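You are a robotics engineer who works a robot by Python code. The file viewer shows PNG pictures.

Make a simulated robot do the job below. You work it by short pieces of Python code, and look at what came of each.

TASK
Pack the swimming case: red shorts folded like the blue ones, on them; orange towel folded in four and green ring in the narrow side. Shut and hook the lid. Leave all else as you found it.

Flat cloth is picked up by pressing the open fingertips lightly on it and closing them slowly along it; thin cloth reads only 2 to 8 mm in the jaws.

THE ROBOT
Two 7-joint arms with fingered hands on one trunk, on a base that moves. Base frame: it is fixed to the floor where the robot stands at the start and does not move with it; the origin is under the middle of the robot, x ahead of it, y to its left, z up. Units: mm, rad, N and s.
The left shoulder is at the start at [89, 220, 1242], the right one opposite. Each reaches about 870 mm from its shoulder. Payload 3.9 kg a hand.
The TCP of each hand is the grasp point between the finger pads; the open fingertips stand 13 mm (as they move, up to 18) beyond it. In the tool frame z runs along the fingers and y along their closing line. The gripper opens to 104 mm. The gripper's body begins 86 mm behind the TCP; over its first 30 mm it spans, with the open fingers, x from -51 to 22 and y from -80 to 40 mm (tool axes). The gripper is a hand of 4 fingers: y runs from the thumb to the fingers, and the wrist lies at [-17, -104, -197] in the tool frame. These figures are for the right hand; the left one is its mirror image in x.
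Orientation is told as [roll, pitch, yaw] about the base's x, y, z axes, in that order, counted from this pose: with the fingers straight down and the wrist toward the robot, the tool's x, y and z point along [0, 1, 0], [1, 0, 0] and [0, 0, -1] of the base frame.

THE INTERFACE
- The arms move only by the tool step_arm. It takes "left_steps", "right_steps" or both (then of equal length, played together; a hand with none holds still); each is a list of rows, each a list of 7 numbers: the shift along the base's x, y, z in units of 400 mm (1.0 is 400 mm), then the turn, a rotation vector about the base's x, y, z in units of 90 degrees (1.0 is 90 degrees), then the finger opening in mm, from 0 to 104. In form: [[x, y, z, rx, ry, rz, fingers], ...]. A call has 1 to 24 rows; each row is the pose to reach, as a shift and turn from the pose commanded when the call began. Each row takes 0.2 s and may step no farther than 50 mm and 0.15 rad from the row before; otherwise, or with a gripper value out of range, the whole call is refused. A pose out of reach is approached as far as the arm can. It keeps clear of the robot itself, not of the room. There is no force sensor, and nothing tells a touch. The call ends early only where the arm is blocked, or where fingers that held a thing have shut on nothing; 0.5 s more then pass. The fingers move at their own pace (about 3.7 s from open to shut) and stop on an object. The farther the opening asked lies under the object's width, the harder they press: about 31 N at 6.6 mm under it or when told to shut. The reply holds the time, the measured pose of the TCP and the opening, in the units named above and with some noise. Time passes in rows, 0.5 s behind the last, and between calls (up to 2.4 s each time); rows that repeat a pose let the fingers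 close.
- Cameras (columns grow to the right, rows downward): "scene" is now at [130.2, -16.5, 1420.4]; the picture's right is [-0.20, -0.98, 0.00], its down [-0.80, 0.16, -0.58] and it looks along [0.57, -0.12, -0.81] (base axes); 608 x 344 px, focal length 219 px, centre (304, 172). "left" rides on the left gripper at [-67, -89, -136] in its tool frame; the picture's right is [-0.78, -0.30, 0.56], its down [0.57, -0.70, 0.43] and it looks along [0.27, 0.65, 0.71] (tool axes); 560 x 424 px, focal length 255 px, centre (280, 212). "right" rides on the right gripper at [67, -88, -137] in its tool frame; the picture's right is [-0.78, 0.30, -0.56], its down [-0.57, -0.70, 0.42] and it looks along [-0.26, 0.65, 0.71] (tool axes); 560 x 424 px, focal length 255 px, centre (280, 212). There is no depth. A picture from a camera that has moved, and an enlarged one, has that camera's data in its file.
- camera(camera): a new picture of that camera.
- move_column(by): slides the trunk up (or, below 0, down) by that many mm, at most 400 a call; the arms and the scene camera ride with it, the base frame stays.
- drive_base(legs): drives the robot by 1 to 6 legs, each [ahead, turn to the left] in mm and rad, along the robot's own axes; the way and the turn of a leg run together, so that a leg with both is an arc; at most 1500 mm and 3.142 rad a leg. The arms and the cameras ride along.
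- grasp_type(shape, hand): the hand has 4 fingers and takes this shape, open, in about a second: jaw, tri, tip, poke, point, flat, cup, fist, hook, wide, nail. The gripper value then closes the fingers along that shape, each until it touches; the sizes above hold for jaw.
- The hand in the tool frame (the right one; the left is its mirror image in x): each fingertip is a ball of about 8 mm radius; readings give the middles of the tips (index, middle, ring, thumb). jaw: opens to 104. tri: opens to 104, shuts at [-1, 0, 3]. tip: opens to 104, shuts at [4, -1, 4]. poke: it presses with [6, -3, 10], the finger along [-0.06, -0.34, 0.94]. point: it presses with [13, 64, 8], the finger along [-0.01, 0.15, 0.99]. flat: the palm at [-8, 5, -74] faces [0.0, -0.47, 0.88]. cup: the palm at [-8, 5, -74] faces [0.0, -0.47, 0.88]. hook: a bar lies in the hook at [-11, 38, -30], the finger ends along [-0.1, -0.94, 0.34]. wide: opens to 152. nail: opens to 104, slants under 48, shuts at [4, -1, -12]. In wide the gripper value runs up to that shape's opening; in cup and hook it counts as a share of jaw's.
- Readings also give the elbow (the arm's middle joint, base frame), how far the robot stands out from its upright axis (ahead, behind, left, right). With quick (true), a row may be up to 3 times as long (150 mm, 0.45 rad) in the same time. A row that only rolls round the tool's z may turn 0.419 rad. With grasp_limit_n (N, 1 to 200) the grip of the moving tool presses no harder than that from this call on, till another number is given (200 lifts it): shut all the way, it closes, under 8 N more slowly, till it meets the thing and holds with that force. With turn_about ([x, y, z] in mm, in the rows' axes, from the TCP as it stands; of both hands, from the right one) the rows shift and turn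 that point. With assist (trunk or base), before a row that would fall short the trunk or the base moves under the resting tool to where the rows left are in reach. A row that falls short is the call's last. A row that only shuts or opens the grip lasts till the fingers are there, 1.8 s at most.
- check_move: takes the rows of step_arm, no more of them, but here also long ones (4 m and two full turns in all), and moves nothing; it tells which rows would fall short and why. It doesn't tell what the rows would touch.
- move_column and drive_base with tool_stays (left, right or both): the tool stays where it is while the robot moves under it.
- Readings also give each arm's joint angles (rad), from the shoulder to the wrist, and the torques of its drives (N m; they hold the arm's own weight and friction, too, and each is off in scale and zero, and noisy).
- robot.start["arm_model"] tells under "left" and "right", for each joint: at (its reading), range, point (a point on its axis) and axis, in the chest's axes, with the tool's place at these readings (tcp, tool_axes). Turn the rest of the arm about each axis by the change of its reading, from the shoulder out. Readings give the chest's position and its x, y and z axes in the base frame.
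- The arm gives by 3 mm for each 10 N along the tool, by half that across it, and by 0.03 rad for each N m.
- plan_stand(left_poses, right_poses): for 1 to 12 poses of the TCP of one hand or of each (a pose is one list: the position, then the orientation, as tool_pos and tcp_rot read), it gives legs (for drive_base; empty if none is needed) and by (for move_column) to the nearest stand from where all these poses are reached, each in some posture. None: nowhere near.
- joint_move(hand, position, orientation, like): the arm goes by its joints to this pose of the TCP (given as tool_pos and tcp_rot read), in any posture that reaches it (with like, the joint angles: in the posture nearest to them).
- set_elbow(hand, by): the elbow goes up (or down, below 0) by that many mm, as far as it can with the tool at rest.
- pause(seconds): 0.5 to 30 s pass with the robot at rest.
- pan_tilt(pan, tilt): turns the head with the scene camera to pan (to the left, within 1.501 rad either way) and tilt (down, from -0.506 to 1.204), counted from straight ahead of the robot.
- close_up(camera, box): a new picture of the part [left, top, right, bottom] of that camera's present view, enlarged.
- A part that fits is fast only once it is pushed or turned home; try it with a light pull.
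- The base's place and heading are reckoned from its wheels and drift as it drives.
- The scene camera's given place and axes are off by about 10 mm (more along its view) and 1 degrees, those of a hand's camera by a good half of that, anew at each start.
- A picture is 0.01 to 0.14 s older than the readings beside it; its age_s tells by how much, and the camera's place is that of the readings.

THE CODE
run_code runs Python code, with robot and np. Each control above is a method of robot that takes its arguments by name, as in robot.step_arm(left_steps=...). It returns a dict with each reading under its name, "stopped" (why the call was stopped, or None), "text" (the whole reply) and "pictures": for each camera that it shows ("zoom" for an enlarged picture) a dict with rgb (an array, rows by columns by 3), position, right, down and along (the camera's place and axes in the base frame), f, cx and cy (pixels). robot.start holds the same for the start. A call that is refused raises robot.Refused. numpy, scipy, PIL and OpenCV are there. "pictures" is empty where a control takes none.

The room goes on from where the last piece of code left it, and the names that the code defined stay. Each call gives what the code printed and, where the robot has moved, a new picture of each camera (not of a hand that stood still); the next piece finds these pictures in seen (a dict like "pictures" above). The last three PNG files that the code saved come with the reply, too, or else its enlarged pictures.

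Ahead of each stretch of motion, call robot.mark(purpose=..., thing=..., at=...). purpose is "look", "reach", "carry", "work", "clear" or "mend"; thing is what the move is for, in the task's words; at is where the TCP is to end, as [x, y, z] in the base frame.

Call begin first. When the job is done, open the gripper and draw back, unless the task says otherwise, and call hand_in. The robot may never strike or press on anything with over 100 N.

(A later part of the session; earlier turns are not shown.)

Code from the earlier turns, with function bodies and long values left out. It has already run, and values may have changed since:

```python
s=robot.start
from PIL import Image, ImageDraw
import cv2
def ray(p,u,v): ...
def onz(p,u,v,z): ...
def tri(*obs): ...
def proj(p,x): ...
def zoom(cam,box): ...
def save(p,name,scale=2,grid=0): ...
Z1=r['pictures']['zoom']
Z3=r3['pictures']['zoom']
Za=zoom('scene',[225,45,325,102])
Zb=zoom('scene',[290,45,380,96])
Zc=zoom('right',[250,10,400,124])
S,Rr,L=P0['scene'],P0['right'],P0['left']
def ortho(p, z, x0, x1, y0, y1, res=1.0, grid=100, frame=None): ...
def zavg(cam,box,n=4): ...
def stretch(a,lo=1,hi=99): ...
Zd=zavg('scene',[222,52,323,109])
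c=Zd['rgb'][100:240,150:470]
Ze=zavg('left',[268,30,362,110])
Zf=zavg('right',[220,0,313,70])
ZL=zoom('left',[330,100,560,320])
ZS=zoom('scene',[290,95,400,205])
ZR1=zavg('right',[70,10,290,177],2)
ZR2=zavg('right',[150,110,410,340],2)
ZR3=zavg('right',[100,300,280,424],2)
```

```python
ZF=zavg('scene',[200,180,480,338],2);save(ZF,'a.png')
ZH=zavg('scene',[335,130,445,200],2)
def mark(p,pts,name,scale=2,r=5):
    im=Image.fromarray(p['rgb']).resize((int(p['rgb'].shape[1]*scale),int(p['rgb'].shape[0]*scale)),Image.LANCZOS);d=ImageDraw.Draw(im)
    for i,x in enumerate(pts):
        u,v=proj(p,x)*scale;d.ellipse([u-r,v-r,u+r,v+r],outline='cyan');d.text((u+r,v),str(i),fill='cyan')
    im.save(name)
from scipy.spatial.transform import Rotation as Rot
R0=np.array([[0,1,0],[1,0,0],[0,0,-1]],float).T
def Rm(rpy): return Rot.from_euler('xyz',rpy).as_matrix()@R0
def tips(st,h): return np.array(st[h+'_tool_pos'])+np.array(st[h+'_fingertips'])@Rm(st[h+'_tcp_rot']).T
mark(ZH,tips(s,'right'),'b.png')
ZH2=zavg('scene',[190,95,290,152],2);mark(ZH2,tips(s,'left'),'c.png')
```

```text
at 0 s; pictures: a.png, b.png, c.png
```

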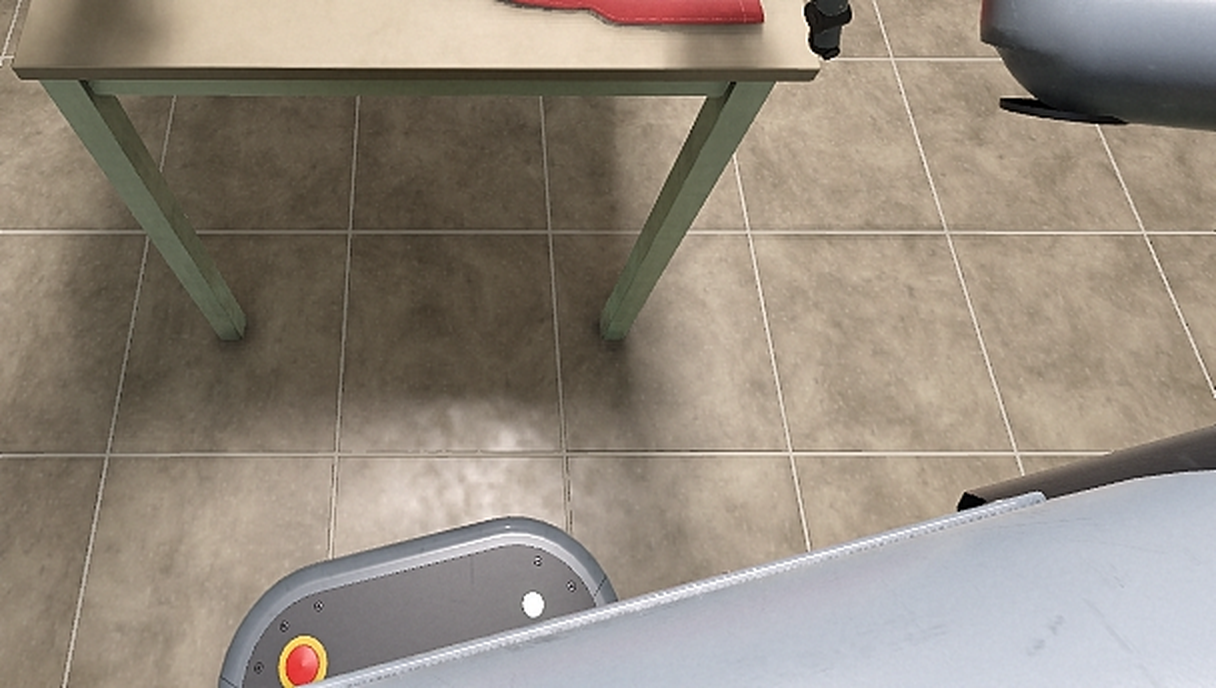

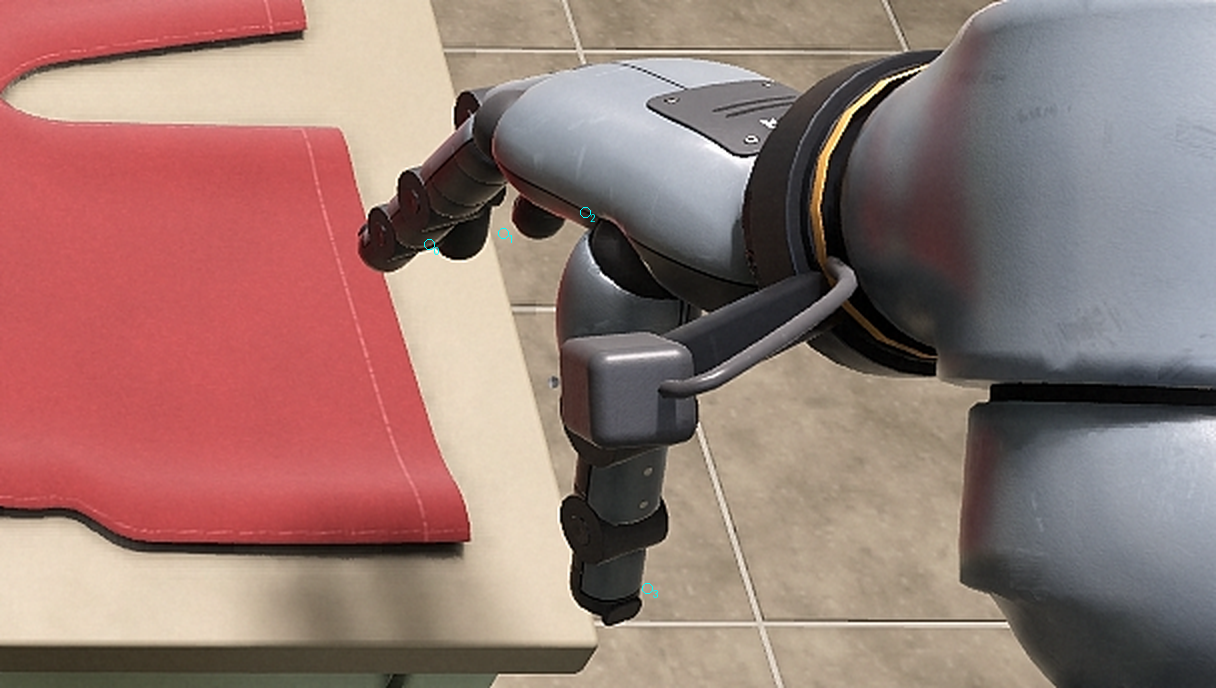

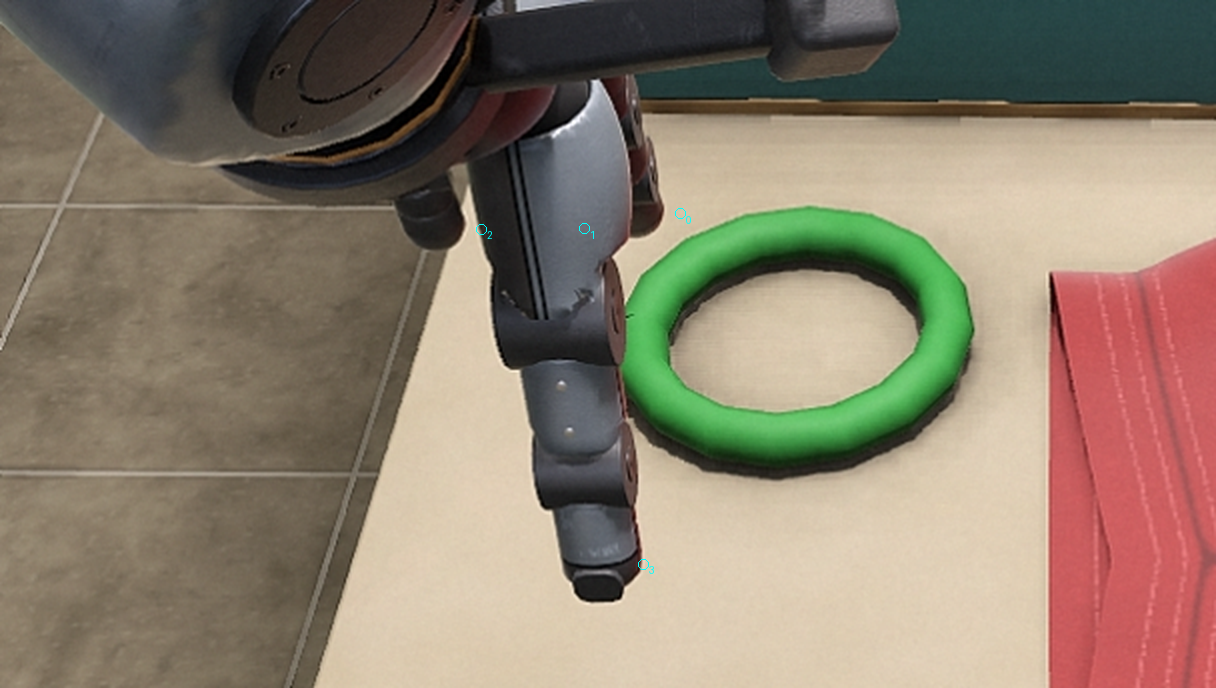

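```python
from scipy.optimize import least_squares
def h2(p,u,v): return (p,u/2,v/2)
obs={
'caseNRb':[('s',ZS,333/2,61/2),('l',Z3,427,168),('r',Zf,577/2,840/2)],
'caseNRt':[('s',Za,922/2,521/2),('l',Z3,401,77),('r',Zf,831/2,430/2)],
'caseNLt':[('s',Za,143/2,512/2),('l',Z3,110,277)],
'caseFRt':[('s',Z1,337,107),('r',Zc,727/2,86/2)],
'divBL':[('s',Za,313/2,312/2),('l',Ze,42/2,603/2)],
'divTL':[('s',Za,290/2,176/2),('l',Z3,114,150)],
'bfold':[('s',Za,836/2,355/2),('l',Ze,865/2,56/2)],
'bwaist':[('s',Za,345/2,436/2),('l',Ze,161/2,740/2)],
'bh1':[('s',Za,507/2,351/2),('l',Ze,331/2,455/2),('r',Zf,520/2,6/2)],
'bh2':[('s',Za,551/2,335/2),('l',Ze,386/2,380/2),('r',Zf,603/2,72/2)],
'wfar':[('s',ZS,90,70.5),('l',ZL,174,79),('r',ZR1,350.5,63)],
'wnear':[('s',ZS,90.5,230.5),('l',ZL,351.5,370),('r',ZR1,28.5,149)],
'yoke':[('s',ZS,131.5,145),('l',ZL,317.5,160.5),('r',ZR1,290,165.5)],
'crotch':[('s',ZS,251,139.5),('r',ZR1,465,333.5)],
'hfo':[('s',ZS,321.5,22),('r',ZR2,386.5,51)],
'hno':[('s',ZS,401,280.5),('r',ZR2,225.5,335.5)],
'towNR':[('s',Zb,413,270.5),('r',ZR2,423,28.5)],
'towFR':[('s',Zb,333,83),('r',Zc,448,302)],
'tabFR':[('s',Zb,416.5,56.5),('r',Zc,501,356)],
'knob':[('s',Zb,112,172),('r',Zc,258.5,133)],
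}
tr,tl=tips(s,'right'),tips(s,'left')
known=[('s',ZH,385/2,247/2,tr[0]),('s',ZH,463/2,236/2,tr[1]),('s',ZH,538/2,215/2,tr[2]),('s',ZH,605/2,594/2,tr[3]),
('s',ZH2,636/2,212/2,tl[0]),('s',ZH2,435/2,226/2,tl[2]),('s',ZH2,602/2,565/2,tl[3])]
floor=[('s',ZF,u/2,v/2,i,j) for u,v,i,j in [(146,232,1,2),(351,232,1,1),(551,233,1,0),(749,233,1,-1),(947,233,1,-2),(1144,233,1,-3),(107,455,0,2),(337,454,0,1),(565,454,0,0),(792,454,0,-1),(1018,454,0,-2),(892,59,2,-2)]]+[('r',ZR3,u/2,v/2,i,j) for u,v,i,j in [(328,44,1,0),(703,360,1,-1),(1047,653,1,-2)]]
def corr(p,c):
    # c: shift (3) and turn (3) in the camera's own axes
    A=np.stack([p['right'],p['down'],p['along']],1);U,_,Vt=np.linalg.svd(A);A=U@Vt
    B=A@Rot.from_rotvec(c[3:]).as_matrix()
    q=dict(p);q['position']=p['position']+A@c[:3];q['right'],q['down'],q['along']=B.T;return q
names=list(obs)
X0=np.concatenate([np.zeros(18),[300,-250,-0.2,320]]+[tri(*[(p,u,v) for _,p,u,v in obs[n]])[0] for n in names])
def res(X):
    C=dict(zip('slr',X[:18].reshape(3,6)));gx,gy,ga,gs=X[18:22];Pt=dict(zip(names,X[22:].reshape(-1,3)));o=[]
    o+=list(C['s']/[7,7,12,.012,.012,.012])+list(C['l']/[5,5,7,.009,.009,.009])+list(C['r']/[5,5,7,.009,.009,.009])
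    for n in names:
        for c,p,u,v in obs[n]:
            o+=list((proj(corr(p,C[c]),Pt[n])-[u,v])/p['f']/0.0015)
    for c,p,u,v,x in known: o+=list((proj(corr(p,C[c]),x)-[u,v])/p['f']/0.009)
    for c,p,u,v,i,j in floor:
        x=[gx+gs*(i*np.cos(ga)-j*np.sin(ga)),gy+gs*(i*np.sin(ga)+j*np.cos(ga)),0]
        o+=list((proj(corr(p,C[c]),x)-[u,v])/p['f']/0.0015)
    o+=[(Pt['caseNRb'][2]-Pt['tabFR'][2])/1,(Pt['caseNRb'][2]-Pt['towNR'][2])/2,(Pt['caseNRt'][2]-Pt['caseFRt'][2])/1,(Pt['caseNRt'][2]-Pt['caseNLt'][2])/1]
    o+=list((Pt['caseNRb'][:2]-Pt['caseNRt'][:2])/1)
    return np.array(o)
sol=least_squares(res,X0,loss='soft_l1');X=sol.x
np.set_printoptions(precision=3,suppress=True,linewidth=150)
print(X[:18].reshape(3,6),X[18:22],np.sqrt(np.mean(sol.fun**2)),np.abs(sol.fun).max())
cov=np.linalg.inv(sol.jac.T@sol.jac);sd=np.sqrt(np.diag(cov))
for n,x,e in zip(names,X[22:].reshape(-1,3),sd[22:].reshape(-1,3)):print(n,x.round(1),e.round(1))
CC=dict(zip(['scene','left','right'],X[:18].reshape(3,6)))
print(sol.fun.round(1))
```

```text
[[-0.441 -0.39  -0.364 -0.001  0.017 -0.   ]
 [-3.427 -1.961 -2.959 -0.002 -0.004 -0.009]
 [ 3.322 -0.695  1.928 -0.002  0.     0.004]] [ 299.017 -229.799   -0.209  306.986] 0.44355574368274403 1.9666878954517233
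caseNRb [ 932.2 -185.3  797.1] [7.4 3.4 5.4]
caseNRt [ 932.1 -184.9  880.2] [7.4 3.3 4.6]
caseNLt [989.5  79.  880.3] [8.1 3.7 4.7]
caseFRt [1373.3 -280.8  880.4] [14.1  5.8  4.8]
divBL [1246.3   15.4  802.1] [30.1  4.7 15.2]
divTL [1245.9   15.1  860.3] [21.8  4.7  9.8]
bfold [1155.4 -195.4  810.9] [16.8  5.8  9.2]
bwaist [1143.1    9.6  806.5] [35.1  4.2 19.8]
bh1 [1184.4  -60.4  810.3] [11.1  4.2  5.8]
bh2 [1195.6  -80.8  809.2] [11.2  4.3  5.8]
wfar [855.7 -64.5 805.9] [6.5 2.8 5.1]
wnear [592.6 -27.7 806.3] [4.2 2.3 4.8]
yoke [715.8 -96.6 801. ] [5.1 2.4 4.9]
crotch [ 700.3 -245.5  795.2] [6.7 3.  6.2]
hfo [ 896.8 -405.4  804.7] [10.8  5.5  6.9]
hno [ 453.3 -336.5  817.3] [ 6.1  5.9 11.6]
towNR [1036.5 -460.1  798.4] [11.3  6.3  5.9]
towFR [1273.4 -474.5  813.4] [17.3  7.5  7.3]
tabFR [1331.9 -567.7  797. ] [14.   8.   5.5]
knob [1108.4 -248.6  852.5] [11.2  4.4  5.5]
[-0.1 -0.1 -0.  -0.1  1.5 -0.  -0.7 -0.4 -0.4 -0.2 -0.4 -1.   0.7 -0.1  0.3 -0.2  0.1  0.4  0.1 -0.4  0.3  0.6  0.1 -0.7  0.   0.  -0.  -0.1  0.2
  0.1 -0.3 -0.4  0.3  0.1 -0.6 -0.   0.1  0.4  0.3 -0.1 -0.1  0.1 -0.3  0.1  0.1 -0.1  0.2  0.4 -0.2 -0.1  0.1 -0.  -0.   0.  -0.4  0.7 -0.1 -0.2
  0.2  0.   0.   0.4 -0.1  0.2  0.4 -0.1  0.   0.7 -0.1 -0.1  0.1 -0.1 -0.1 -0.6 -0.   0.3  0.2  0.1  0.5 -0.  -0.1 -0.8 -1.4  0.2 -0.2  0.4  0.2
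 -0.1 -0.7  0.3  0.5  0.1  0.1  0.1 -0.  -0.   0.3 -2.  -1.1  0.5  1.7 -0.4 -0.9 -0.2  0.3  0.3  0.1 -0.4 -0.1  0.1  0.1  0.   0.2 -0.1 -0.  -0.1
  0.3 -0.1  0.  -0.4 -0.1 -0.1 -0.1 -0.1 -0.2 -0.2  1.9 -0.3 -0.6 -0.1 -0.5 -0.6  0.3 -0.4  0.2 -0.3  0.  -0.1 -0.   0.3 -0.2  0.7 -0.   0.4 -0.2
  0.1 -0.7 -0.2  0.5  0.4  0.1 -0.  -0.2  0.3  0.2 -0.1  0.2 -0.6 -0.2 -0.1  0.1 -0.4]
at 0 s; pictures: none, as the robot has not moved
```

```python
TH=-0.209;ZT=795.
RT=Rot.from_euler('z',TH).as_matrix()
def T2B(x): return np.array(x,float)@RT.T
def B2T(x): return np.array(x,float)@RT
def cz(cam,box,n=1): return corr(zavg(cam,box,n),CC[cam])
def cp(cam): return corr(robot.camera(camera=cam)['pictures'][cam],CC[cam])
for n,x in zip(names,X[22:].reshape(-1,3)):print(n,B2T(x).round(0))
def orthoT(p,z,x0,x1,y0,y1,res=1.0,grid=50): return ortho(p,z,x0,x1,y0,y1,res,grid,frame=T2B)
orthoT(cz('scene',[195,85,400,205],2),800,450,1000,-350,380,res=0.6).save('a.png')
orthoT(cz('scene',[215,30,375,120],2),808,900,1500,-350,380,res=0.6).save('b.png')
orthoT(cp('scene'),0,-300,2600,-1900,1200,res=3,grid=200).save('c.png')
```

```text
caseNRb [950.  12. 797.]
caseNRt [950.  12. 880.]
caseNLt [952. 283. 880.]
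caseFRt [1402.   10.  880.]
divBL [1216.  274.  802.]
divTL [1216.  273.  860.]
bfold [1171.   49.  811.]
bwaist [1116.  247.  806.]
bh1 [1171.  187.  810.]
bh2 [1186.  169.  809.]
wfar [850. 114. 806.]
wnear [585.  96. 806.]
yoke [720.  54. 801.]
crotch [736. -95. 795.]
hfo [ 961. -210.  805.]
hno [ 513. -235.  817.]
towNR [1109. -235.  798.]
towFR [1344. -200.  813.]
tabFR [1421. -279.  797.]
knob [1136.  -13.  852.]
at 0 s; pictures: a.png, b.png, c.png
```

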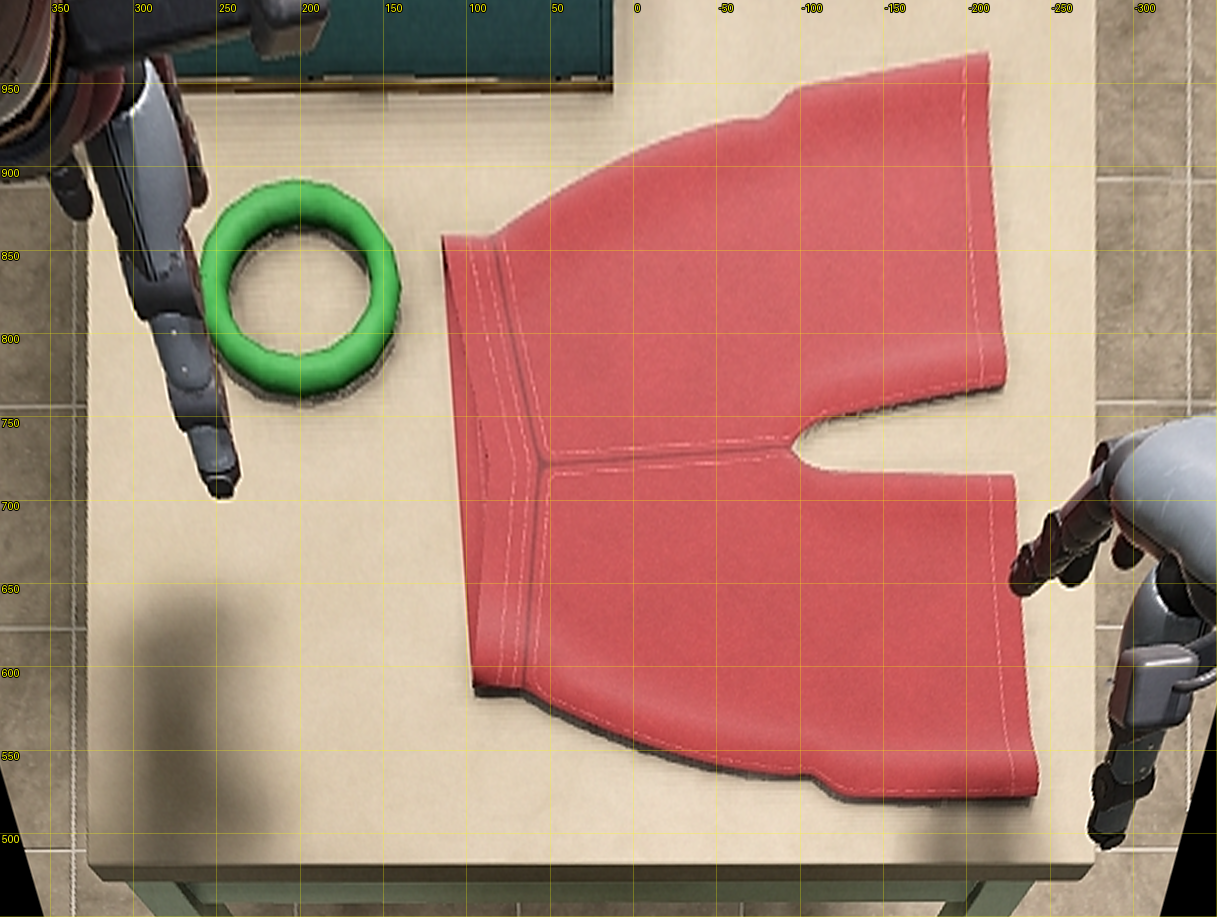

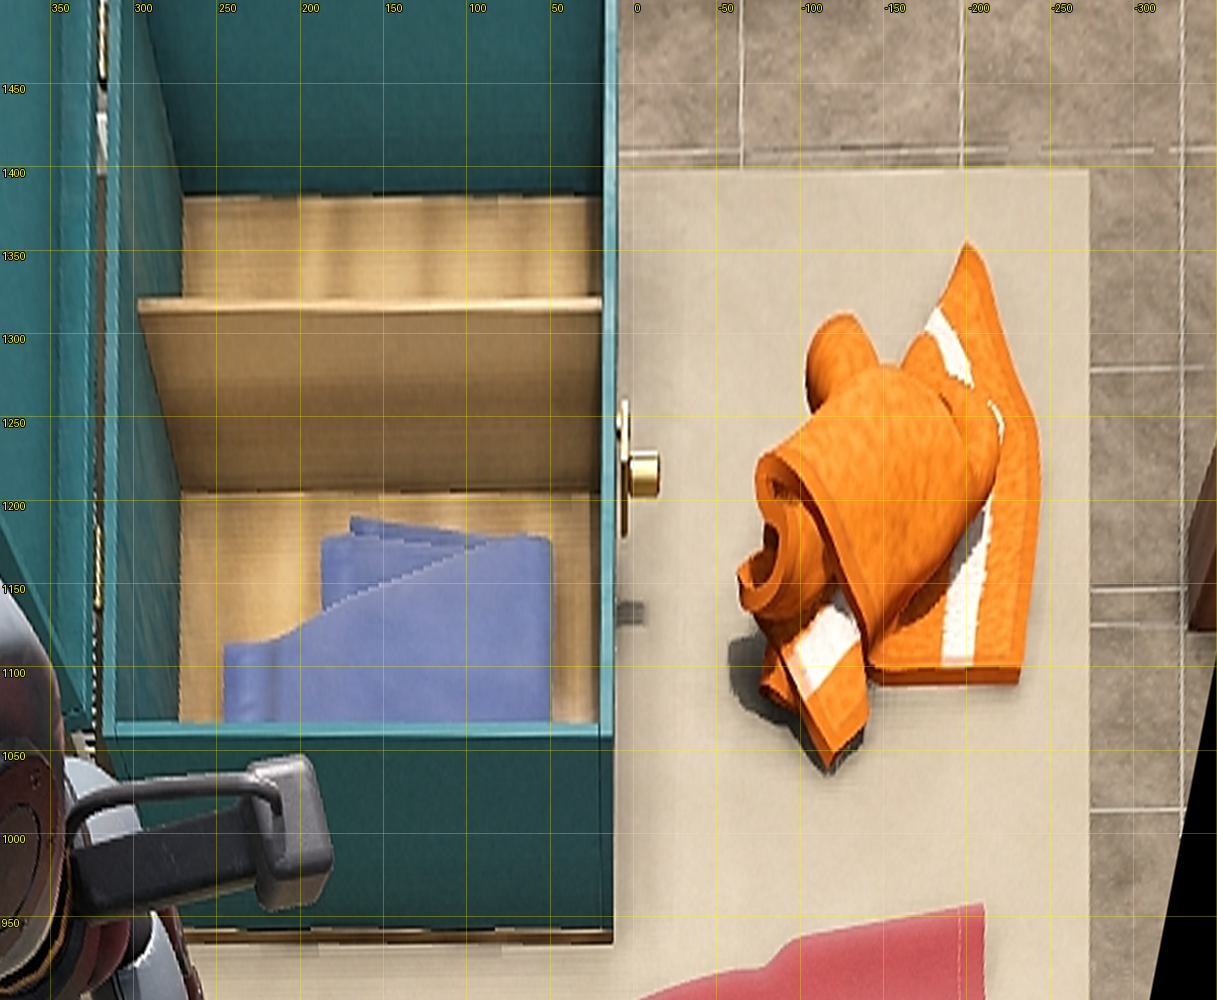

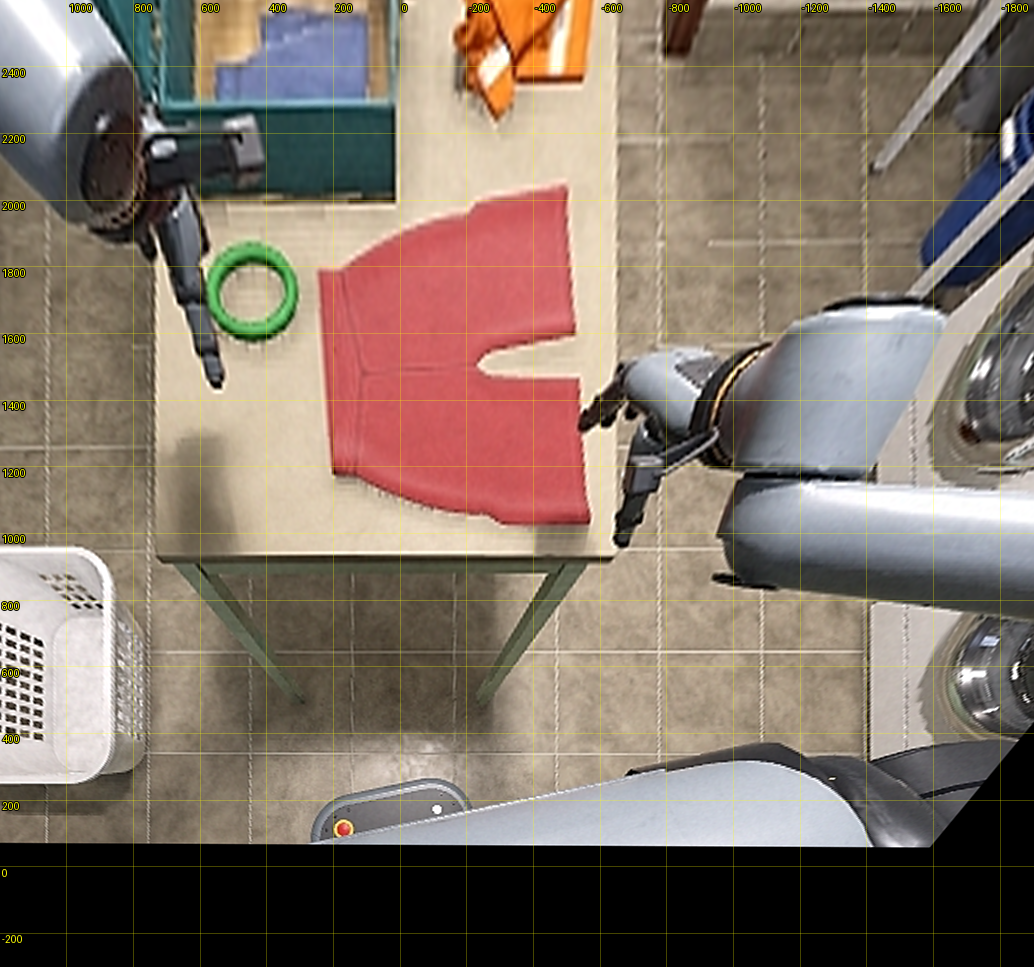

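```python
AM=robot.start['arm_model']
def fk(h,q):
    m=AM[h];R=np.eye(3);t=np.zeros(3);pts=[]
    for i in range(7):
        a=np.array(m['axis'][i],float);a/=np.linalg.norm(a);p=np.array(m['point'][i],float)
        pts.append(R@p+t)
        Ri=Rot.from_rotvec(a*(q[i]-m['at'][i])).as_matrix()
        t=t+R@(p-Ri@p);R=R@Ri
    A=np.array(m['tool_axes'],float).T;U,_,Vt=np.linalg.svd(A)
    return R@np.array(m['tcp'])+t,R@(U@Vt),np.array(pts)
def ik(h,p,R,q0,base,wq=0.02):
    bx,by,bh,bz=base;Rb=Rot.from_euler('z',bh).as_matrix()
    pc=Rb.T@(np.array(p)-[bx,by,bz]);Rc=Rb.T@R
    rg=np.array(AM[h]['range']);q0=np.clip(q0,rg[:,0]+.021,rg[:,1]-.021)
    def f(q):
        x,Rq,_=fk(h,q);return np.concatenate([(x-pc)/100,Rot.from_matrix(Rq@Rc.T).as_rotvec()*2,wq*(q-q0)])
    r=least_squares(f,q0,bounds=(rg[:,0]+.02,rg[:,1]-.02),max_nfev=60)
    return r.x,np.linalg.norm(r.fun[:3])*100,np.linalg.norm(r.fun[3:6])/2
def ori(yaw,tilt=0,side=0):
    # yaw about z; tilt>0: fingers point ahead (away from the wrist); side>0: fingers point to the left
    return Rot.from_euler('z',yaw).as_matrix()@Rot.from_euler('y',-tilt).as_matrix()@Rot.from_euler('x',side).as_matrix()@R0
def rpy(R): return Rot.from_matrix(R@R0.T).as_euler('xyz')
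print(ori(0,.5)[:,2],ori(0,0,.5)[:,2])
for h in ('left','right'):
    print(h,fk(h,AM[h]['at'])[2].round(0))
YS=-0.134
Lp=[(T2B([840,90,808]),ori(YS)),(T2B([720,82,900]),ori(YS,.2)),(T2B([595,72,820]),ori(YS,.5))]
Rp=[(T2B([945,-180,808]),ori(YS)),(T2B([740,-195,970]),ori(YS,.2)),(T2B([530,-210,820]),ori(YS,.5))]
print(robot.plan_stand(left_poses=[list(p)+list(rpy(R)) for p,R in Lp],right_poses=[list(p)+list(rpy(R)) for p,R in Rp]))
for bx in (150,190,230):
  for bz in (1130,1230,1300):
    o=[]
    for h,PP in (('left',Lp),('right',Rp)):
        q=np.array(AM[h]['at'])
        for p,R in PP:
            q,e,er=ik(h,p,R,q,(bx,-13,YS,bz));o.append((round(e),round(q[3],2)))
    print(bx,bz,o)
```

```text
[ 0.479  0.    -0.878] [ 0.     0.479 -0.878]
left [[ 70. 154.   0.]
 [ 88. 220.  11.]
 [156. 271.  -6.]
 [332. 369. -42.]
 [420. 297. -34.]
 [513.  77. -36.]
 [546.  77. -80.]]
right [[  70. -153.    0.]
 [  57. -222.    4.]
 [  51. -306.   22.]
 [  61. -509.   48.]
 [ 141. -455.  -11.]
 [ 318. -311.  -82.]
 [ 351. -311. -126.]]
{'stopped': None, 'text': 'legs: [[0.0, -0.197], [382.4, 0.0], [0.0, 0.197]]\nby: 100.0', 'legs': [[0.0, -0.197], [382.4, 0.0], [0.0, 0.197]], 'by': 100.0, 'pictures': {}}
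150 1130 [(0, np.float64(1.11)), (0, np.float64(1.9)), (0, np.float64(2.23)), (158, np.float64(1.72)), (0, np.float64(2.2)), (0, np.float64(2.45))]
150 1230 [(0, np.float64(0.88)), (0, np.float64(1.82)), (0, np.float64(1.95)), (223, np.float64(1.75)), (0, np.float64(2.04)), (56, np.float64(2.32))]
150 1300 [(0, np.float64(0.57)), (0, np.float64(1.68)), (0, np.float64(1.71)), (273, np.float64(1.77)), (26, np.float64(1.94)), (105, np.float64(2.25))]
190 1130 [(0, np.float64(1.31)), (0, np.float64(2.03)), (0, np.float64(2.29)), (127, np.float64(1.74)), (0, np.float64(2.34)), (0, np.float64(2.47))]
190 1230 [(0, np.float64(1.12)), (0, np.float64(1.94)), (0, np.float64(2.0)), (195, np.float64(1.78)), (0, np.float64(2.18)), (0, np.float64(2.15))]
190 1300 [(0, np.float64(0.89)), (0, np.float64(1.8)), (0, np.float64(1.77)), (247, np.float64(1.8)), (6, np.float64(2.02)), (103, np.float64(2.3))]
230 1130 [(0, np.float64(1.49)), (0, np.float64(2.15)), (0, np.float64(2.34)), (98, np.float64(1.78)), (0, np.float64(2.47)), (0, np.float64(2.49))]
230 1230 [(0, np.float64(1.32)), (0, np.float64(2.06)), (0, np.float64(2.04)), (168, np.float64(1.8)), (0, np.float64(2.32)), (0, np.float64(2.17))]
230 1300 [(0, np.float64(1.12)), (0, np.float64(1.91)), (0, np.float64(1.8)), (0, np.float64(1.01)), (0, np.float64(2.28)), (0, np.float64(1.92))]
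at 0 s; pictures: scene
```

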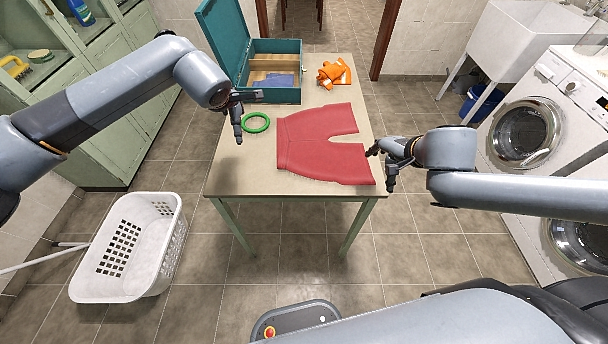

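```python
from scipy.spatial.transform import Slerp
rng=np.random.default_rng(0)
def iks(h,p,R,base,n=25):
    rg=np.array(AM[h]['range']);o=[]
    for _ in range(n):
        q,e,er=ik(h,p,R,rng.uniform(rg[:,0],rg[:,1]),base,wq=0.002)
        if e<2 and er<.02:o.append(q)
    return o
def follow(h,q,way,base,verbose=True):
    bx,by,bh,bz=base;Rb=Rot.from_euler('z',bh).as_matrix()
    x,R,_=fk(h,q);x=Rb@x+[bx,by,bz];R=Rb@R;out=[]
    for p1,R1 in way:
        n=int(max(np.linalg.norm(p1-x)/30,Rot.from_matrix(R1@R.T).magnitude()/.12))+1
        sl=Slerp([0,1],Rot.from_matrix([R,R1]));em=0
        for t in np.arange(1,n+1)/n:
            q,e,er=ik(h,x+(p1-x)*t,sl(t).as_matrix(),q,base);em=max(em,e+er*100)
        x,R=p1,R1;el=Rb@fk(h,q)[2][3]+[bx,by,bz]
        if verbose:print(h,np.round(B2T(p1)),'err',round(em),q.round(2),'elbow',B2T(el).round())
        out.append(em)
    return q,out
base=(230,-15,YS,1230)
for q in iks('right',*Rp[0],base):print(q.round(2),fk('right',q)[2][3].round())
follow('right',np.array(AM['right']['at']),Rp,base)
follow('left',np.array(AM['left']['at']),Lp,base)
def rows_for(p0,R0_,way,op0=104):
    pass
```

```text
[ 1.43  0.86 -2.27  1.29  0.62 -0.26  1.8 ] [ 342. -362.    5.]
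[ 1.62 -0.07  2.55  0.96 -1.3  -0.49 -1.  ] [ 367. -135.  -17.]
[ 1.57 -0.14  2.38  0.97 -1.18 -0.56 -0.96] [ 360. -123.  -33.]
[ 0.52  0.29  0.17  1.08 -2.84  0.99  2.98] [ 249. -293. -223.]
[ 0.61  0.63 -0.39  1.02 -2.46  0.86 -2.98] [ 264. -364. -173.]
[ 0.78  0.81 -0.83  0.99 -2.19  0.72 -2.8 ] [ 284. -388. -124.]
[ 1.19  0.9  -1.68  0.97 -1.7   0.43 -2.61] [ 325. -381.  -39.]
[ 1.4   0.84 -2.12  0.97 -1.33  0.26 -2.63] [ 344. -357.   -4.]
[ 1.39 -0.29  1.94  1.   -0.92 -0.71 -0.82] [ 340. -104.  -79.]
[ 0.78  0.85 -1.11  1.3   0.67 -0.72  0.89] [ 278. -395. -125.]
[ 0.52  0.29  0.17  1.08 -2.84  0.99  2.98] [ 249. -293. -223.]
[ 0.9  -0.33  1.36  1.25  2.77  0.95  2.24] [ 287. -124. -180.]
[ 0.51  0.23 -0.11  1.18  0.18 -1.01  0.19] [ 246. -269. -231.]
[ 1.54  0.75 -2.55  1.08 -0.35  0.02  2.98] [ 357. -334.   20.]
[ 0.51  0.26 -0.15  1.19  0.2  -1.01  0.22] [ 246. -277. -230.]
[ 0.62  0.63 -0.39  1.02 -2.45  0.86 -2.98] [ 264. -364. -172.]
[ 1.21 -0.34  1.6   1.03 -0.76 -0.81 -0.7 ] [ 323. -103. -115.]
[ 0.51  0.39 -0.33  1.21  0.32 -0.98  0.36] [ 246. -309. -219.]
right [ 945. -180.  808.] err 0 [ 0.66  0.74 -0.86  1.27  0.59 -0.81  0.74] elbow [ 520. -326. 1072.]
right [ 740. -195.  970.] err 0 [-0.1   1.33 -0.36  2.42  0.31 -1.    1.15] elbow [ 346. -461. 1149.]
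right [ 530. -210.  820.] err 0 [-1.04  0.91 -0.27  2.15 -1.73 -0.46  2.36] elbow [ 117. -392. 1148.]
left [840.  90. 808.] err 0 [ 0.97  0.54 -1.14  1.32 -2.6   1.06 -2.02] elbow [ 535.  362. 1106.]
left [720.  82. 900.] err 0 [ 0.92  0.77 -1.16  2.06 -2.84  1.46 -1.7 ] elbow [ 509.  423. 1123.]
left [595.  72. 820.] err 0 [ 1.5   0.17 -2.13  2.05 -2.84  1.85 -0.58] elbow [ 586.  228. 1197.]
at 0 s; pictures: none, as the robot has not moved
```

```python
from scipy.interpolate import PchipInterpolator
ST=dict(robot.start);CMD={};LOG=[]
def sync(h):
    CMD[h]=[np.array(ST[h+'_tool_pos'],float),Rm(ST[h+'_tcp_rot']),CMD[h][2] if h in CMD else 104.]
for h in ('left','right'):sync(h)
def upd(r,resync=False):
    for k,v in r.items():
        if k not in('pictures',):ST[k]=v
    if r.get('stopped'):print('STOPPED',r['stopped'])
    if resync:
        for h in ('left','right'):sync(h)
    return r
def show(hs=('left','right')):
    for h in hs:
        p=np.array(ST[h+'_tool_pos'])
        print(h,'T',B2T(p).round(1),'d',(B2T(p-CMD[h][0])).round(1),'rot',np.round(ST[h+'_tcp_rot'],3),'open',ST[h+'_opening'],'q',np.round(ST[h+'_joint angles'],2),'tq',ST[h+'_joint torques'],'elb',B2T(ST[h+'_elbow']).round())
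    print('t',ST['time_s'],'base',ST['robot x, y, heading'],'chest',ST['chest position'])
def mkrows(W,v=42,w=.125,seg=None):
    # W: {hand:[(pos in table axes, R, opening),...]} of equal length
    n=len(next(iter(W.values())));K={}
    for h,L_ in W.items():
        K[h]=[CMD[h]]+[[T2B(p),R,o] for p,R,o in L_]
    ns=[]
    for i in range(n):
        m=1
        for h in K:
            a,b=K[h][i],K[h][i+1]
            m=max(m,np.linalg.norm(b[0]-a[0])/v,Rot.from_matrix(b[1]@a[1].T).magnitude()/w)
        ns.append(int(np.ceil(m-1e-6)) if not seg or not seg[i] else seg[i])
    for _ in range(40):
        t=np.concatenate([[0],np.cumsum(ns)]);tt=np.arange(1,t[-1]+1);out={};bad=None
        for h in K:
            Pp=PchipInterpolator(t,np.array([k[0] for k in K[h]]))(tt)
            Rr_=Slerp(t,Rot.from_matrix([k[1] for k in K[h]]))(tt).as_matrix()
            O=[K[h][int(np.searchsorted(t,x))][2] for x in tt]
            out[h]=list(zip(Pp,Rr_,O))
            st=np.linalg.norm(np.diff(np.vstack([K[h][0][0],Pp]),axis=0),axis=1)
            if st.max()>49: bad=int(np.searchsorted(t,tt[st.argmax()]))-1
        if bad is None:break
        ns[bad]+=1
    return out
def rel(h,L_):
    p0,R_,_=CMD[h]
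    return [[*((p-p0)/400).tolist(),*(Rot.from_matrix(R@R_.T).as_rotvec()/(np.pi/2)).tolist(),float(o)] for p,R,o in L_]
def play(out,**kw):
    N=len(next(iter(out.values())));r=None
    for i in range(0,N,24):
        a={h+'_steps':rel(h,L_[i:i+24]) for h,L_ in out.items()}
        r=upd(robot.step_arm(**a,**kw))
        for h,L_ in out.items():CMD[h]=list(L_[i:i+24][-1])
        extra=[l for l in r['text'].split('\n') if ':' not in l or l.split(':')[0] not in r]
        if extra:print('NOTE',extra)
        if r['stopped']:break
    return r
def go(left=None,right=None,v=42,w=.125,seg=None,**kw):
    W={h:x for h,x in(('left',left),('right',right)) if x}
    out=mkrows(W,v,w,seg);print('rows',len(next(iter(out.values()))))
    r=play(out,**kw);show(list(W));return r
def chk(left=None,right=None):
    W={h:x for h,x in(('left',left),('right',right)) if x}
    out=mkrows(W);N=len(next(iter(out.values())))
    idx=np.unique(np.linspace(0,N-1,min(N,24)).round().astype(int))
    r=robot.check_move(**{h+'_steps':rel(h,[L_[i] for i in idx]) for h,L_ in out.items()});print(N,'rows;',r['text'])
robot.mark(purpose='reach',thing='red shorts',at=T2B([945,-180,808]).tolist())
r=upd(robot.drive_base(legs=[[220,-0.134]]),True);print(r['text']);show()
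```

```text
time_s: 2.1
left_tool_pos: [835.7, -35.5, 996.5]
left_tcp_rot: [0.0, 0.003, -0.136]
left_opening: 103.7
left_shape: jaw
left_fingertips: [[-12.2, 59.7, 3.0], [11.4, 59.8, 3.8], [35.1, 59.7, 0.0], [0.8, -60.1, 1.3]]
left_joint angles: [1.133, 0.834, -0.962, 1.621, -2.29, 1.319, -2.166]
left_joint torques: [16.43, 4.53, 11.09, 2.42, 0.14, -0.16, -0.29]
left_elbow: [593.0, 308.9, 1186.9]
right_tool_pos: [596.2, -361.3, 950.2]
right_tcp_rot: [0.0, 0.004, -0.143]
right_opening: 103.7
right_shape: jaw
right_fingertips: [[11.6, 59.2, 3.4], [-11.4, 59.8, 4.2], [-35.0, 59.7, 0.2], [0.0, -61.0, 1.7]]
right_joint angles: [-0.668, 1.754, 0.106, 2.508, 0.52, -0.792, 1.34]
right_joint torques: [5.36, 5.48, 6.56, 1.46, -0.82, 0.3, 0.01]
right_elbow: [207.9, -525.0, 1279.0]
trunk travel left (down, up): [-683.0, 257.0]
robot x, y, heading: [218.2, -13.2, -0.132]
stands out: [700.0, 240.0, 440.0, 580.0]
chest position: [216.3, -13.0, 1230.2]
chest axes: [[0.9912, -0.1321, -0.0013], [0.1321, 0.9912, 0.0004], [0.0013, -0.0006, 1.0]]
head pan, tilt: [-0.204, 0.948]
left T [824.9 138.7 996.5] d [0. 0. 0.] rot [ 0.     0.003 -0.136] open 103.7 q [ 1.13  0.83 -0.96  1.62 -2.29  1.32 -2.17] tq [16.43, 4.53, 11.09, 2.42, 0.14, -0.16, -0.29] elb [ 516.  425. 1187.]
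right T [ 658.2 -229.7  950.2] d [0. 0. 0.] rot [ 0.     0.004 -0.143] open 103.7 q [-0.67  1.75  0.11  2.51  0.52 -0.79  1.34] tq [5.36, 5.48, 6.56, 1.46, -0.82, 0.3, 0.01] elb [ 312. -470. 1279.]
t 2.1 base [218.2, -13.2, -0.132] chest [216.3, -13.0, 1230.2]
at 2 s; pictures: scene, right, left
```

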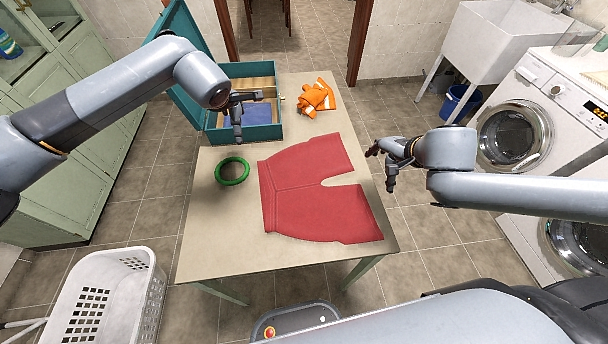

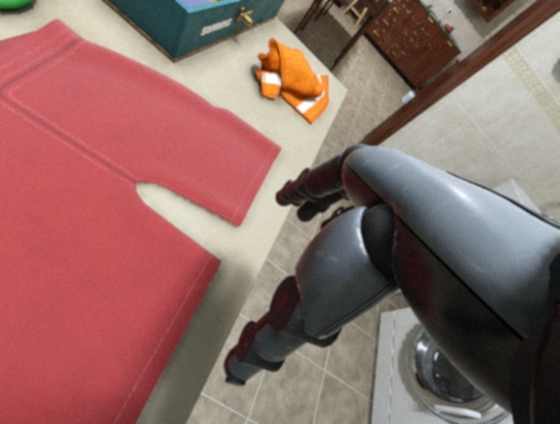

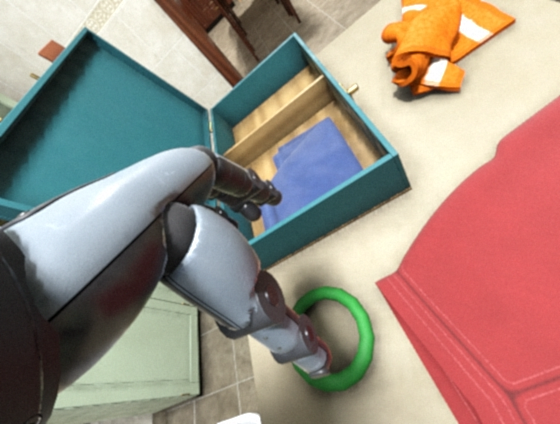

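```python
P1={k:corr(v,CC[k]) for k,v in seen.items()}
A1=cz('left',[240,90,400,240],3);save(stretch(A1['rgb']),'a.png')
A2=cz('scene',[190,55,350,145],2);save(A2,'b.png')
A3=cz('right',[120,0,380,270],2);save(A3,'c.png')
chk(left=[([835,90,850],ori(YS),44),([835,90,808],ori(YS),44),([720,82,900],ori(YS,.2),0),([595,72,820],ori(YS,.5),0)],
    right=[([940,-180,850],ori(YS),44),([940,-180,808],ori(YS),44),([740,-195,970],ori(YS,.2),0),([530,-210,820],ori(YS,.5),0)])
```

```text
28 rows; right hand would fall short: row 4, 5, 6, 7, 8, 9, 10, 11, 12, 13, 14, 15, 22, 23, 24 (row 4: joint 1, 2 at its end (1 is at the shoulder); short by 29.0 mm and 0.0 rad; another posture of the arm reaches the last pose; with assist the robot looks for a place from which the rows are in reach)
left fingertips at the last pose, as now bent (base frame): [[647.0, -72.0, 846.0], [651.0, -49.0, 846.0], [653.0, -25.0, 850.0], [544.0, -46.0, 791.0]]
right fingertips at the last pose, as now bent (base frame): [[528.0, -310.0, 846.0], [526.0, -333.0, 846.0], [521.0, -357.0, 849.0], [422.0, -308.0, 791.0]]
at 2 s; pictures: scene, a.png, b.png, c.png
```

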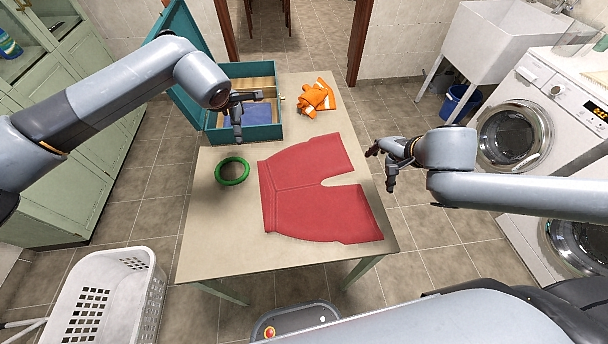

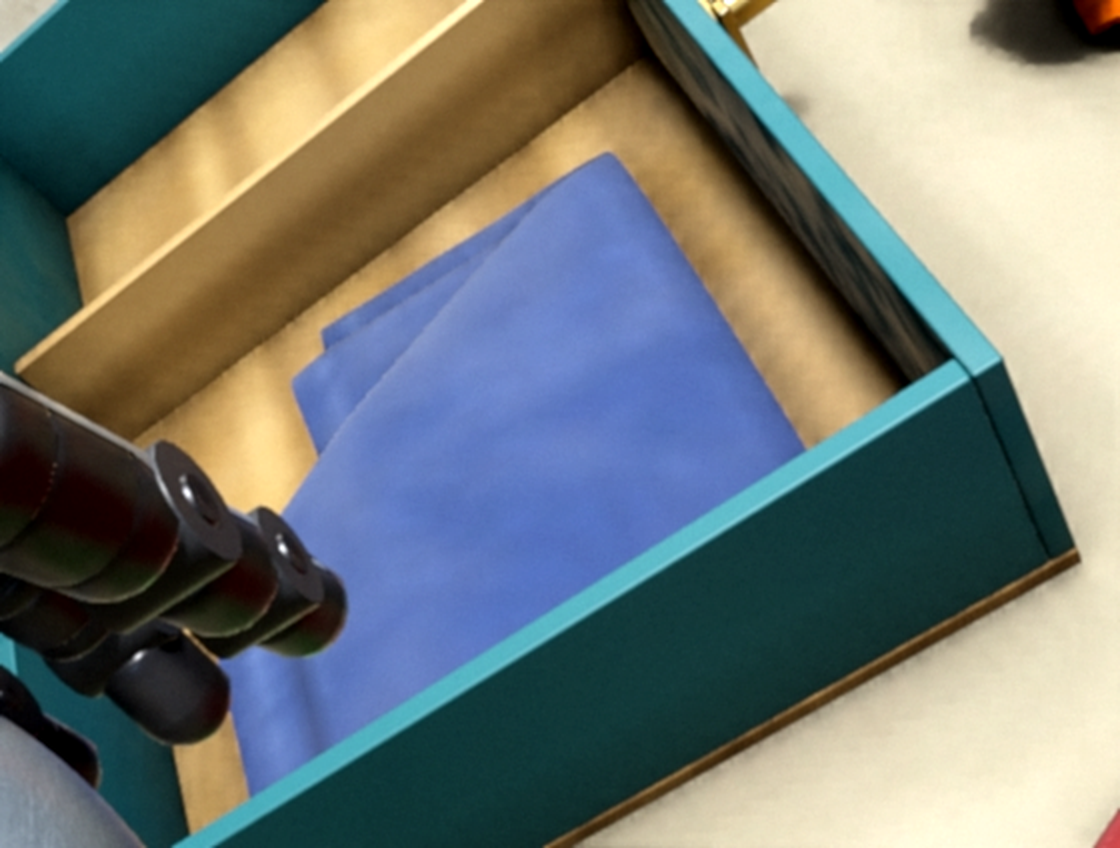

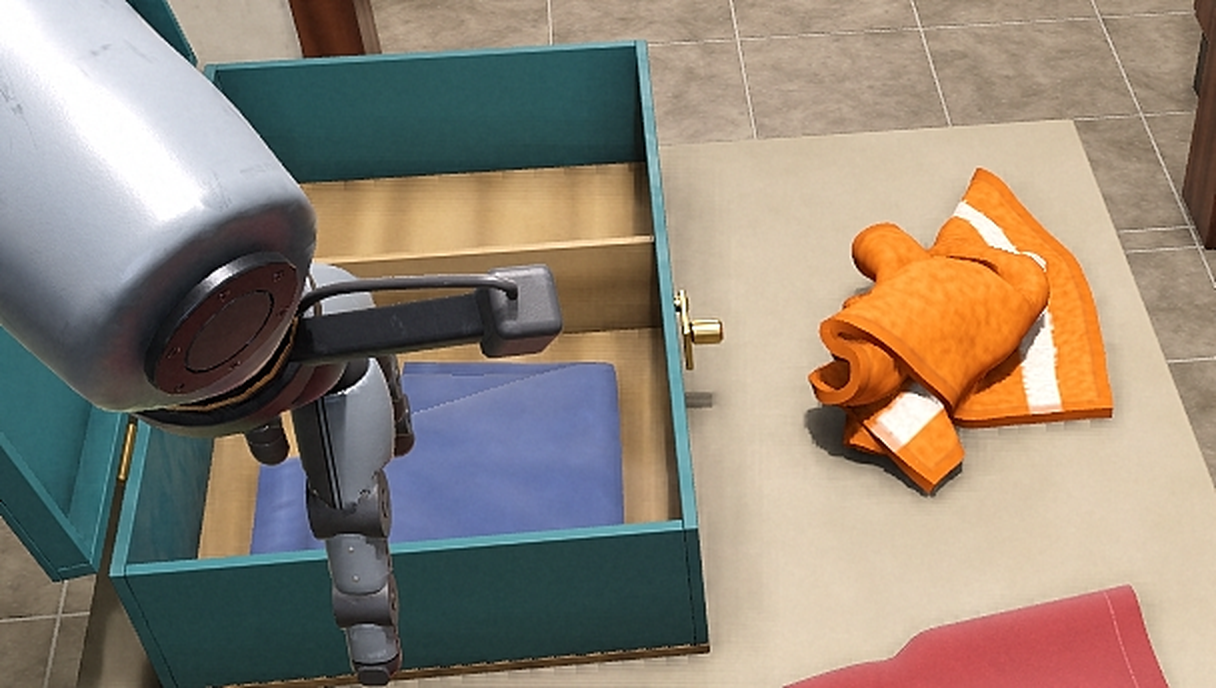

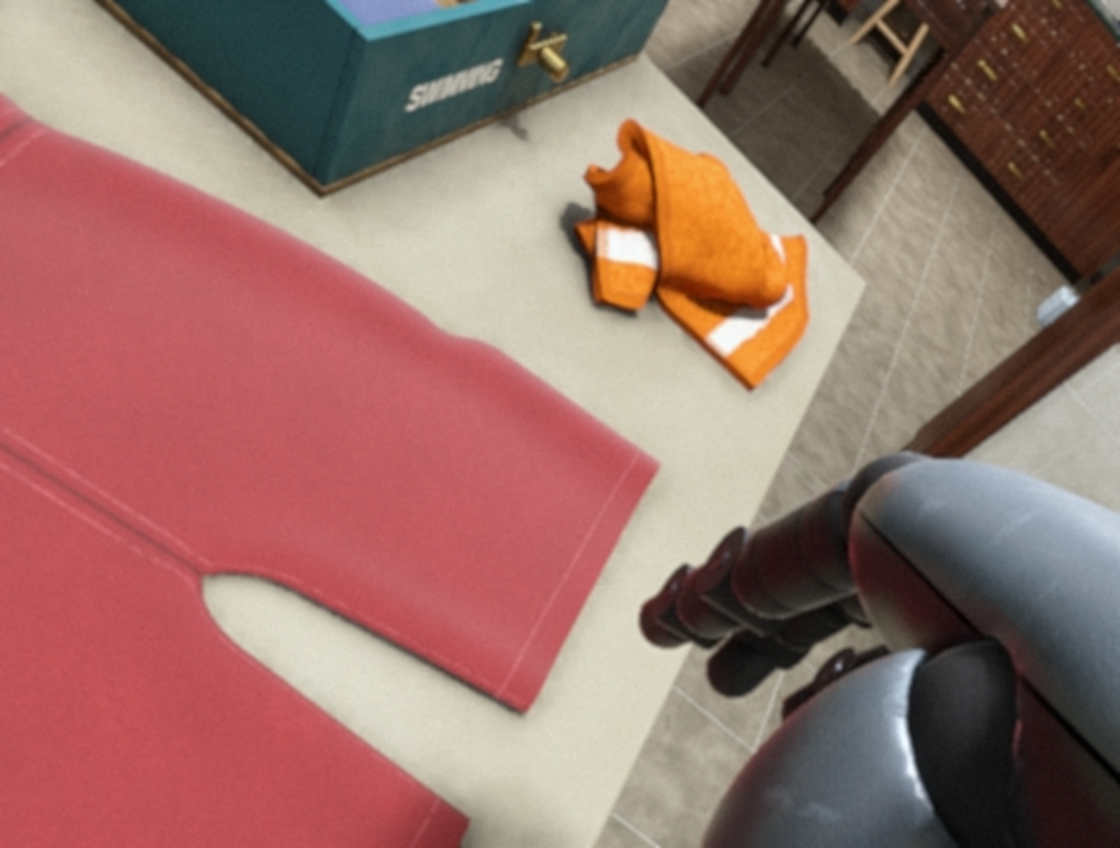

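```python
def curbase():
    c=ST['chest position'];return (c[0],c[1],ST['robot x, y, heading'][2],c[2])
def fkw(h,q):
    bx,by,bh,bz=curbase();Rb=Rot.from_euler('z',bh).as_matrix();x,R,pts=fk(h,q)
    return Rb@x+[bx,by,bz],Rb@R,pts@Rb.T+[bx,by,bz]
way=[(T2B([940,-180,808]),ori(YS)),(T2B([870,-185,915]),ori(YS,.1)),(T2B([740,-195,970]),ori(YS,.2)),(T2B([600,-205,920]),ori(YS,.3)),(T2B([530,-210,820]),ori(YS,.35))]
hov=(T2B([935,-180,900]),ori(YS))
for like in ([0.66,0.74,-0.86,1.27,0.59,-0.81,0.74],[0.51,0.39,-0.33,1.21,0.32,-0.98,0.36],[0.78,0.81,-0.83,0.99,-2.19,0.72,-2.8],[1.19,0.9,-1.68,0.97,-1.7,0.43,-2.61]):
    q,e,er=ik('right',*hov,np.array(like),curbase());print('hover',q.round(2),e)
    q0=np.array(ST['right_joint angles'])
    print([B2T(fkw('right',q0+(q-q0)*t)[0]).round().tolist() for t in (0,.25,.5,.75,1)])
    follow('right',q,way,curbase())
```

```text
hover [ 0.72  0.86 -0.79  1.47  0.69 -1.    0.72] 0.006432569033801875
[[659.0, -230.0, 951.0], [740.0, -314.0, 951.0], [805.0, -333.0, 925.0], [872.0, -280.0, 897.0], [935.0, -180.0, 900.0]]
right [ 940. -180.  808.] err 0 [ 0.69  0.72 -0.87  1.23  0.61 -0.8   0.72] elbow [ 513. -319. 1073.]
right [ 870. -185.  915.] err 0 [ 0.47  1.02 -0.7   1.83  0.51 -0.99  0.9 ] elbow [ 452. -399. 1098.]
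right [ 740. -195.  970.] err 0 [-0.03  1.31 -0.39  2.38  0.33 -1.01  1.13] elbow [ 343. -459. 1144.]
right [ 600. -205.  920.] err 4 [-0.86  2.22 -0.22  2.49 -0.66 -0.95  2.54] elbow [ 394. -426. 1356.]
right [ 530. -210.  820.] err 44 [-0.63  1.46 -0.75  2.26 -1.13 -0.85  2.19] elbow [ 248. -469. 1194.]
hover [ 0.56  0.45 -0.27  1.4   0.37 -1.2   0.36] 0.006268556089562697
[[659.0, -230.0, 951.0], [760.0, -342.0, 987.0], [821.0, -390.0, 968.0], [883.0, -334.0, 920.0], [935.0, -180.0, 900.0]]
right [ 940. -180.  808.] err 0 [ 0.54  0.39 -0.33  1.16  0.33 -0.96  0.35] elbow [ 491. -253. 1016.]
right [ 870. -185.  915.] err 0 [ 0.3   0.48 -0.23  1.78  0.27 -1.23  0.41] elbow [ 427. -296.  991.]
right [ 740. -195.  970.] err 0 [-0.1   0.51 -0.15  2.35  0.19 -1.33  0.44] elbow [ 311. -321.  974.]
right [ 600. -205.  920.] err 33 [-1.13  1.9   0.07  2.49 -0.62 -0.85  2.2 ] elbow [ 325. -463. 1305.]
right [ 530. -210.  820.] err 44 [-0.63  1.46 -0.75  2.26 -1.13 -0.85  2.19] elbow [ 248. -469. 1194.]
hover [ 0.85  0.93 -0.79  1.17 -2.14  0.89 -2.76] 0.006814305854915266
[[659.0, -230.0, 951.0], [816.0, -282.0, 1068.0], [882.0, -229.0, 1126.0], [904.0, -132.0, 1025.0], [935.0, -180.0, 900.0]]
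right [ 940. -180.  808.] err 0 [ 0.8   0.78 -0.83  0.94 -2.17  0.71 -2.84] elbow [ 532. -325. 1106.]
right [ 870. -185.  915.] err 0 [ 0.66  1.16 -0.73  1.6  -2.27  0.87 -2.5 ] elbow [ 474. -411. 1155.]
right [ 740. -195.  970.] err 0 [ 0.37  1.65 -0.54  2.21 -2.35  0.81 -2.05] elbow [ 383. -464. 1253.]
right [ 600. -205.  920.] err 8 [-0.81  0.61  0.28  2.49 -2.53  0.74 -2.98] elbow [ 121. -351. 1065.]
right [ 530. -210.  820.] err 4 [-1.07  0.56  0.07  2.35 -2.77  0.25 -2.98] elbow [  62. -321. 1111.]
hover [ 1.33  1.06 -1.65  1.15 -1.68  0.57 -2.6 ] 0.007438506543877571
[[659.0, -230.0, 951.0], [802.0, -289.0, 1005.0], [889.0, -218.0, 1035.0], [898.0, -94.0, 968.0], [935.0, -180.0, 900.0]]
right [ 940. -180.  808.] err 0 [ 1.18  0.88 -1.65  0.91 -1.66  0.44 -2.67] elbow [ 569. -317. 1185.]
right [ 870. -185.  915.] err 0 [ 1.35  1.3  -1.65  1.59 -2.11  0.58 -2.15] elbow [ 514. -394. 1272.]
right [ 740. -195.  970.] err 0 [ 1.34  1.74 -1.58  2.24 -2.43  0.72 -1.82] elbow [ 406. -448. 1314.]
right [ 600. -205.  920.] err 33 [ 1.91  2.35 -2.55  2.49 -2.69  0.42 -2.1 ] elbow [ 238. -454. 1275.]
right [ 530. -210.  820.] err 87 [ 1.63  2.39 -2.55  2.49 -2.84  0.24 -2.08] elbow [ 214. -443. 1297.]
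at 2 s; pictures: none, as the robot has not moved
```

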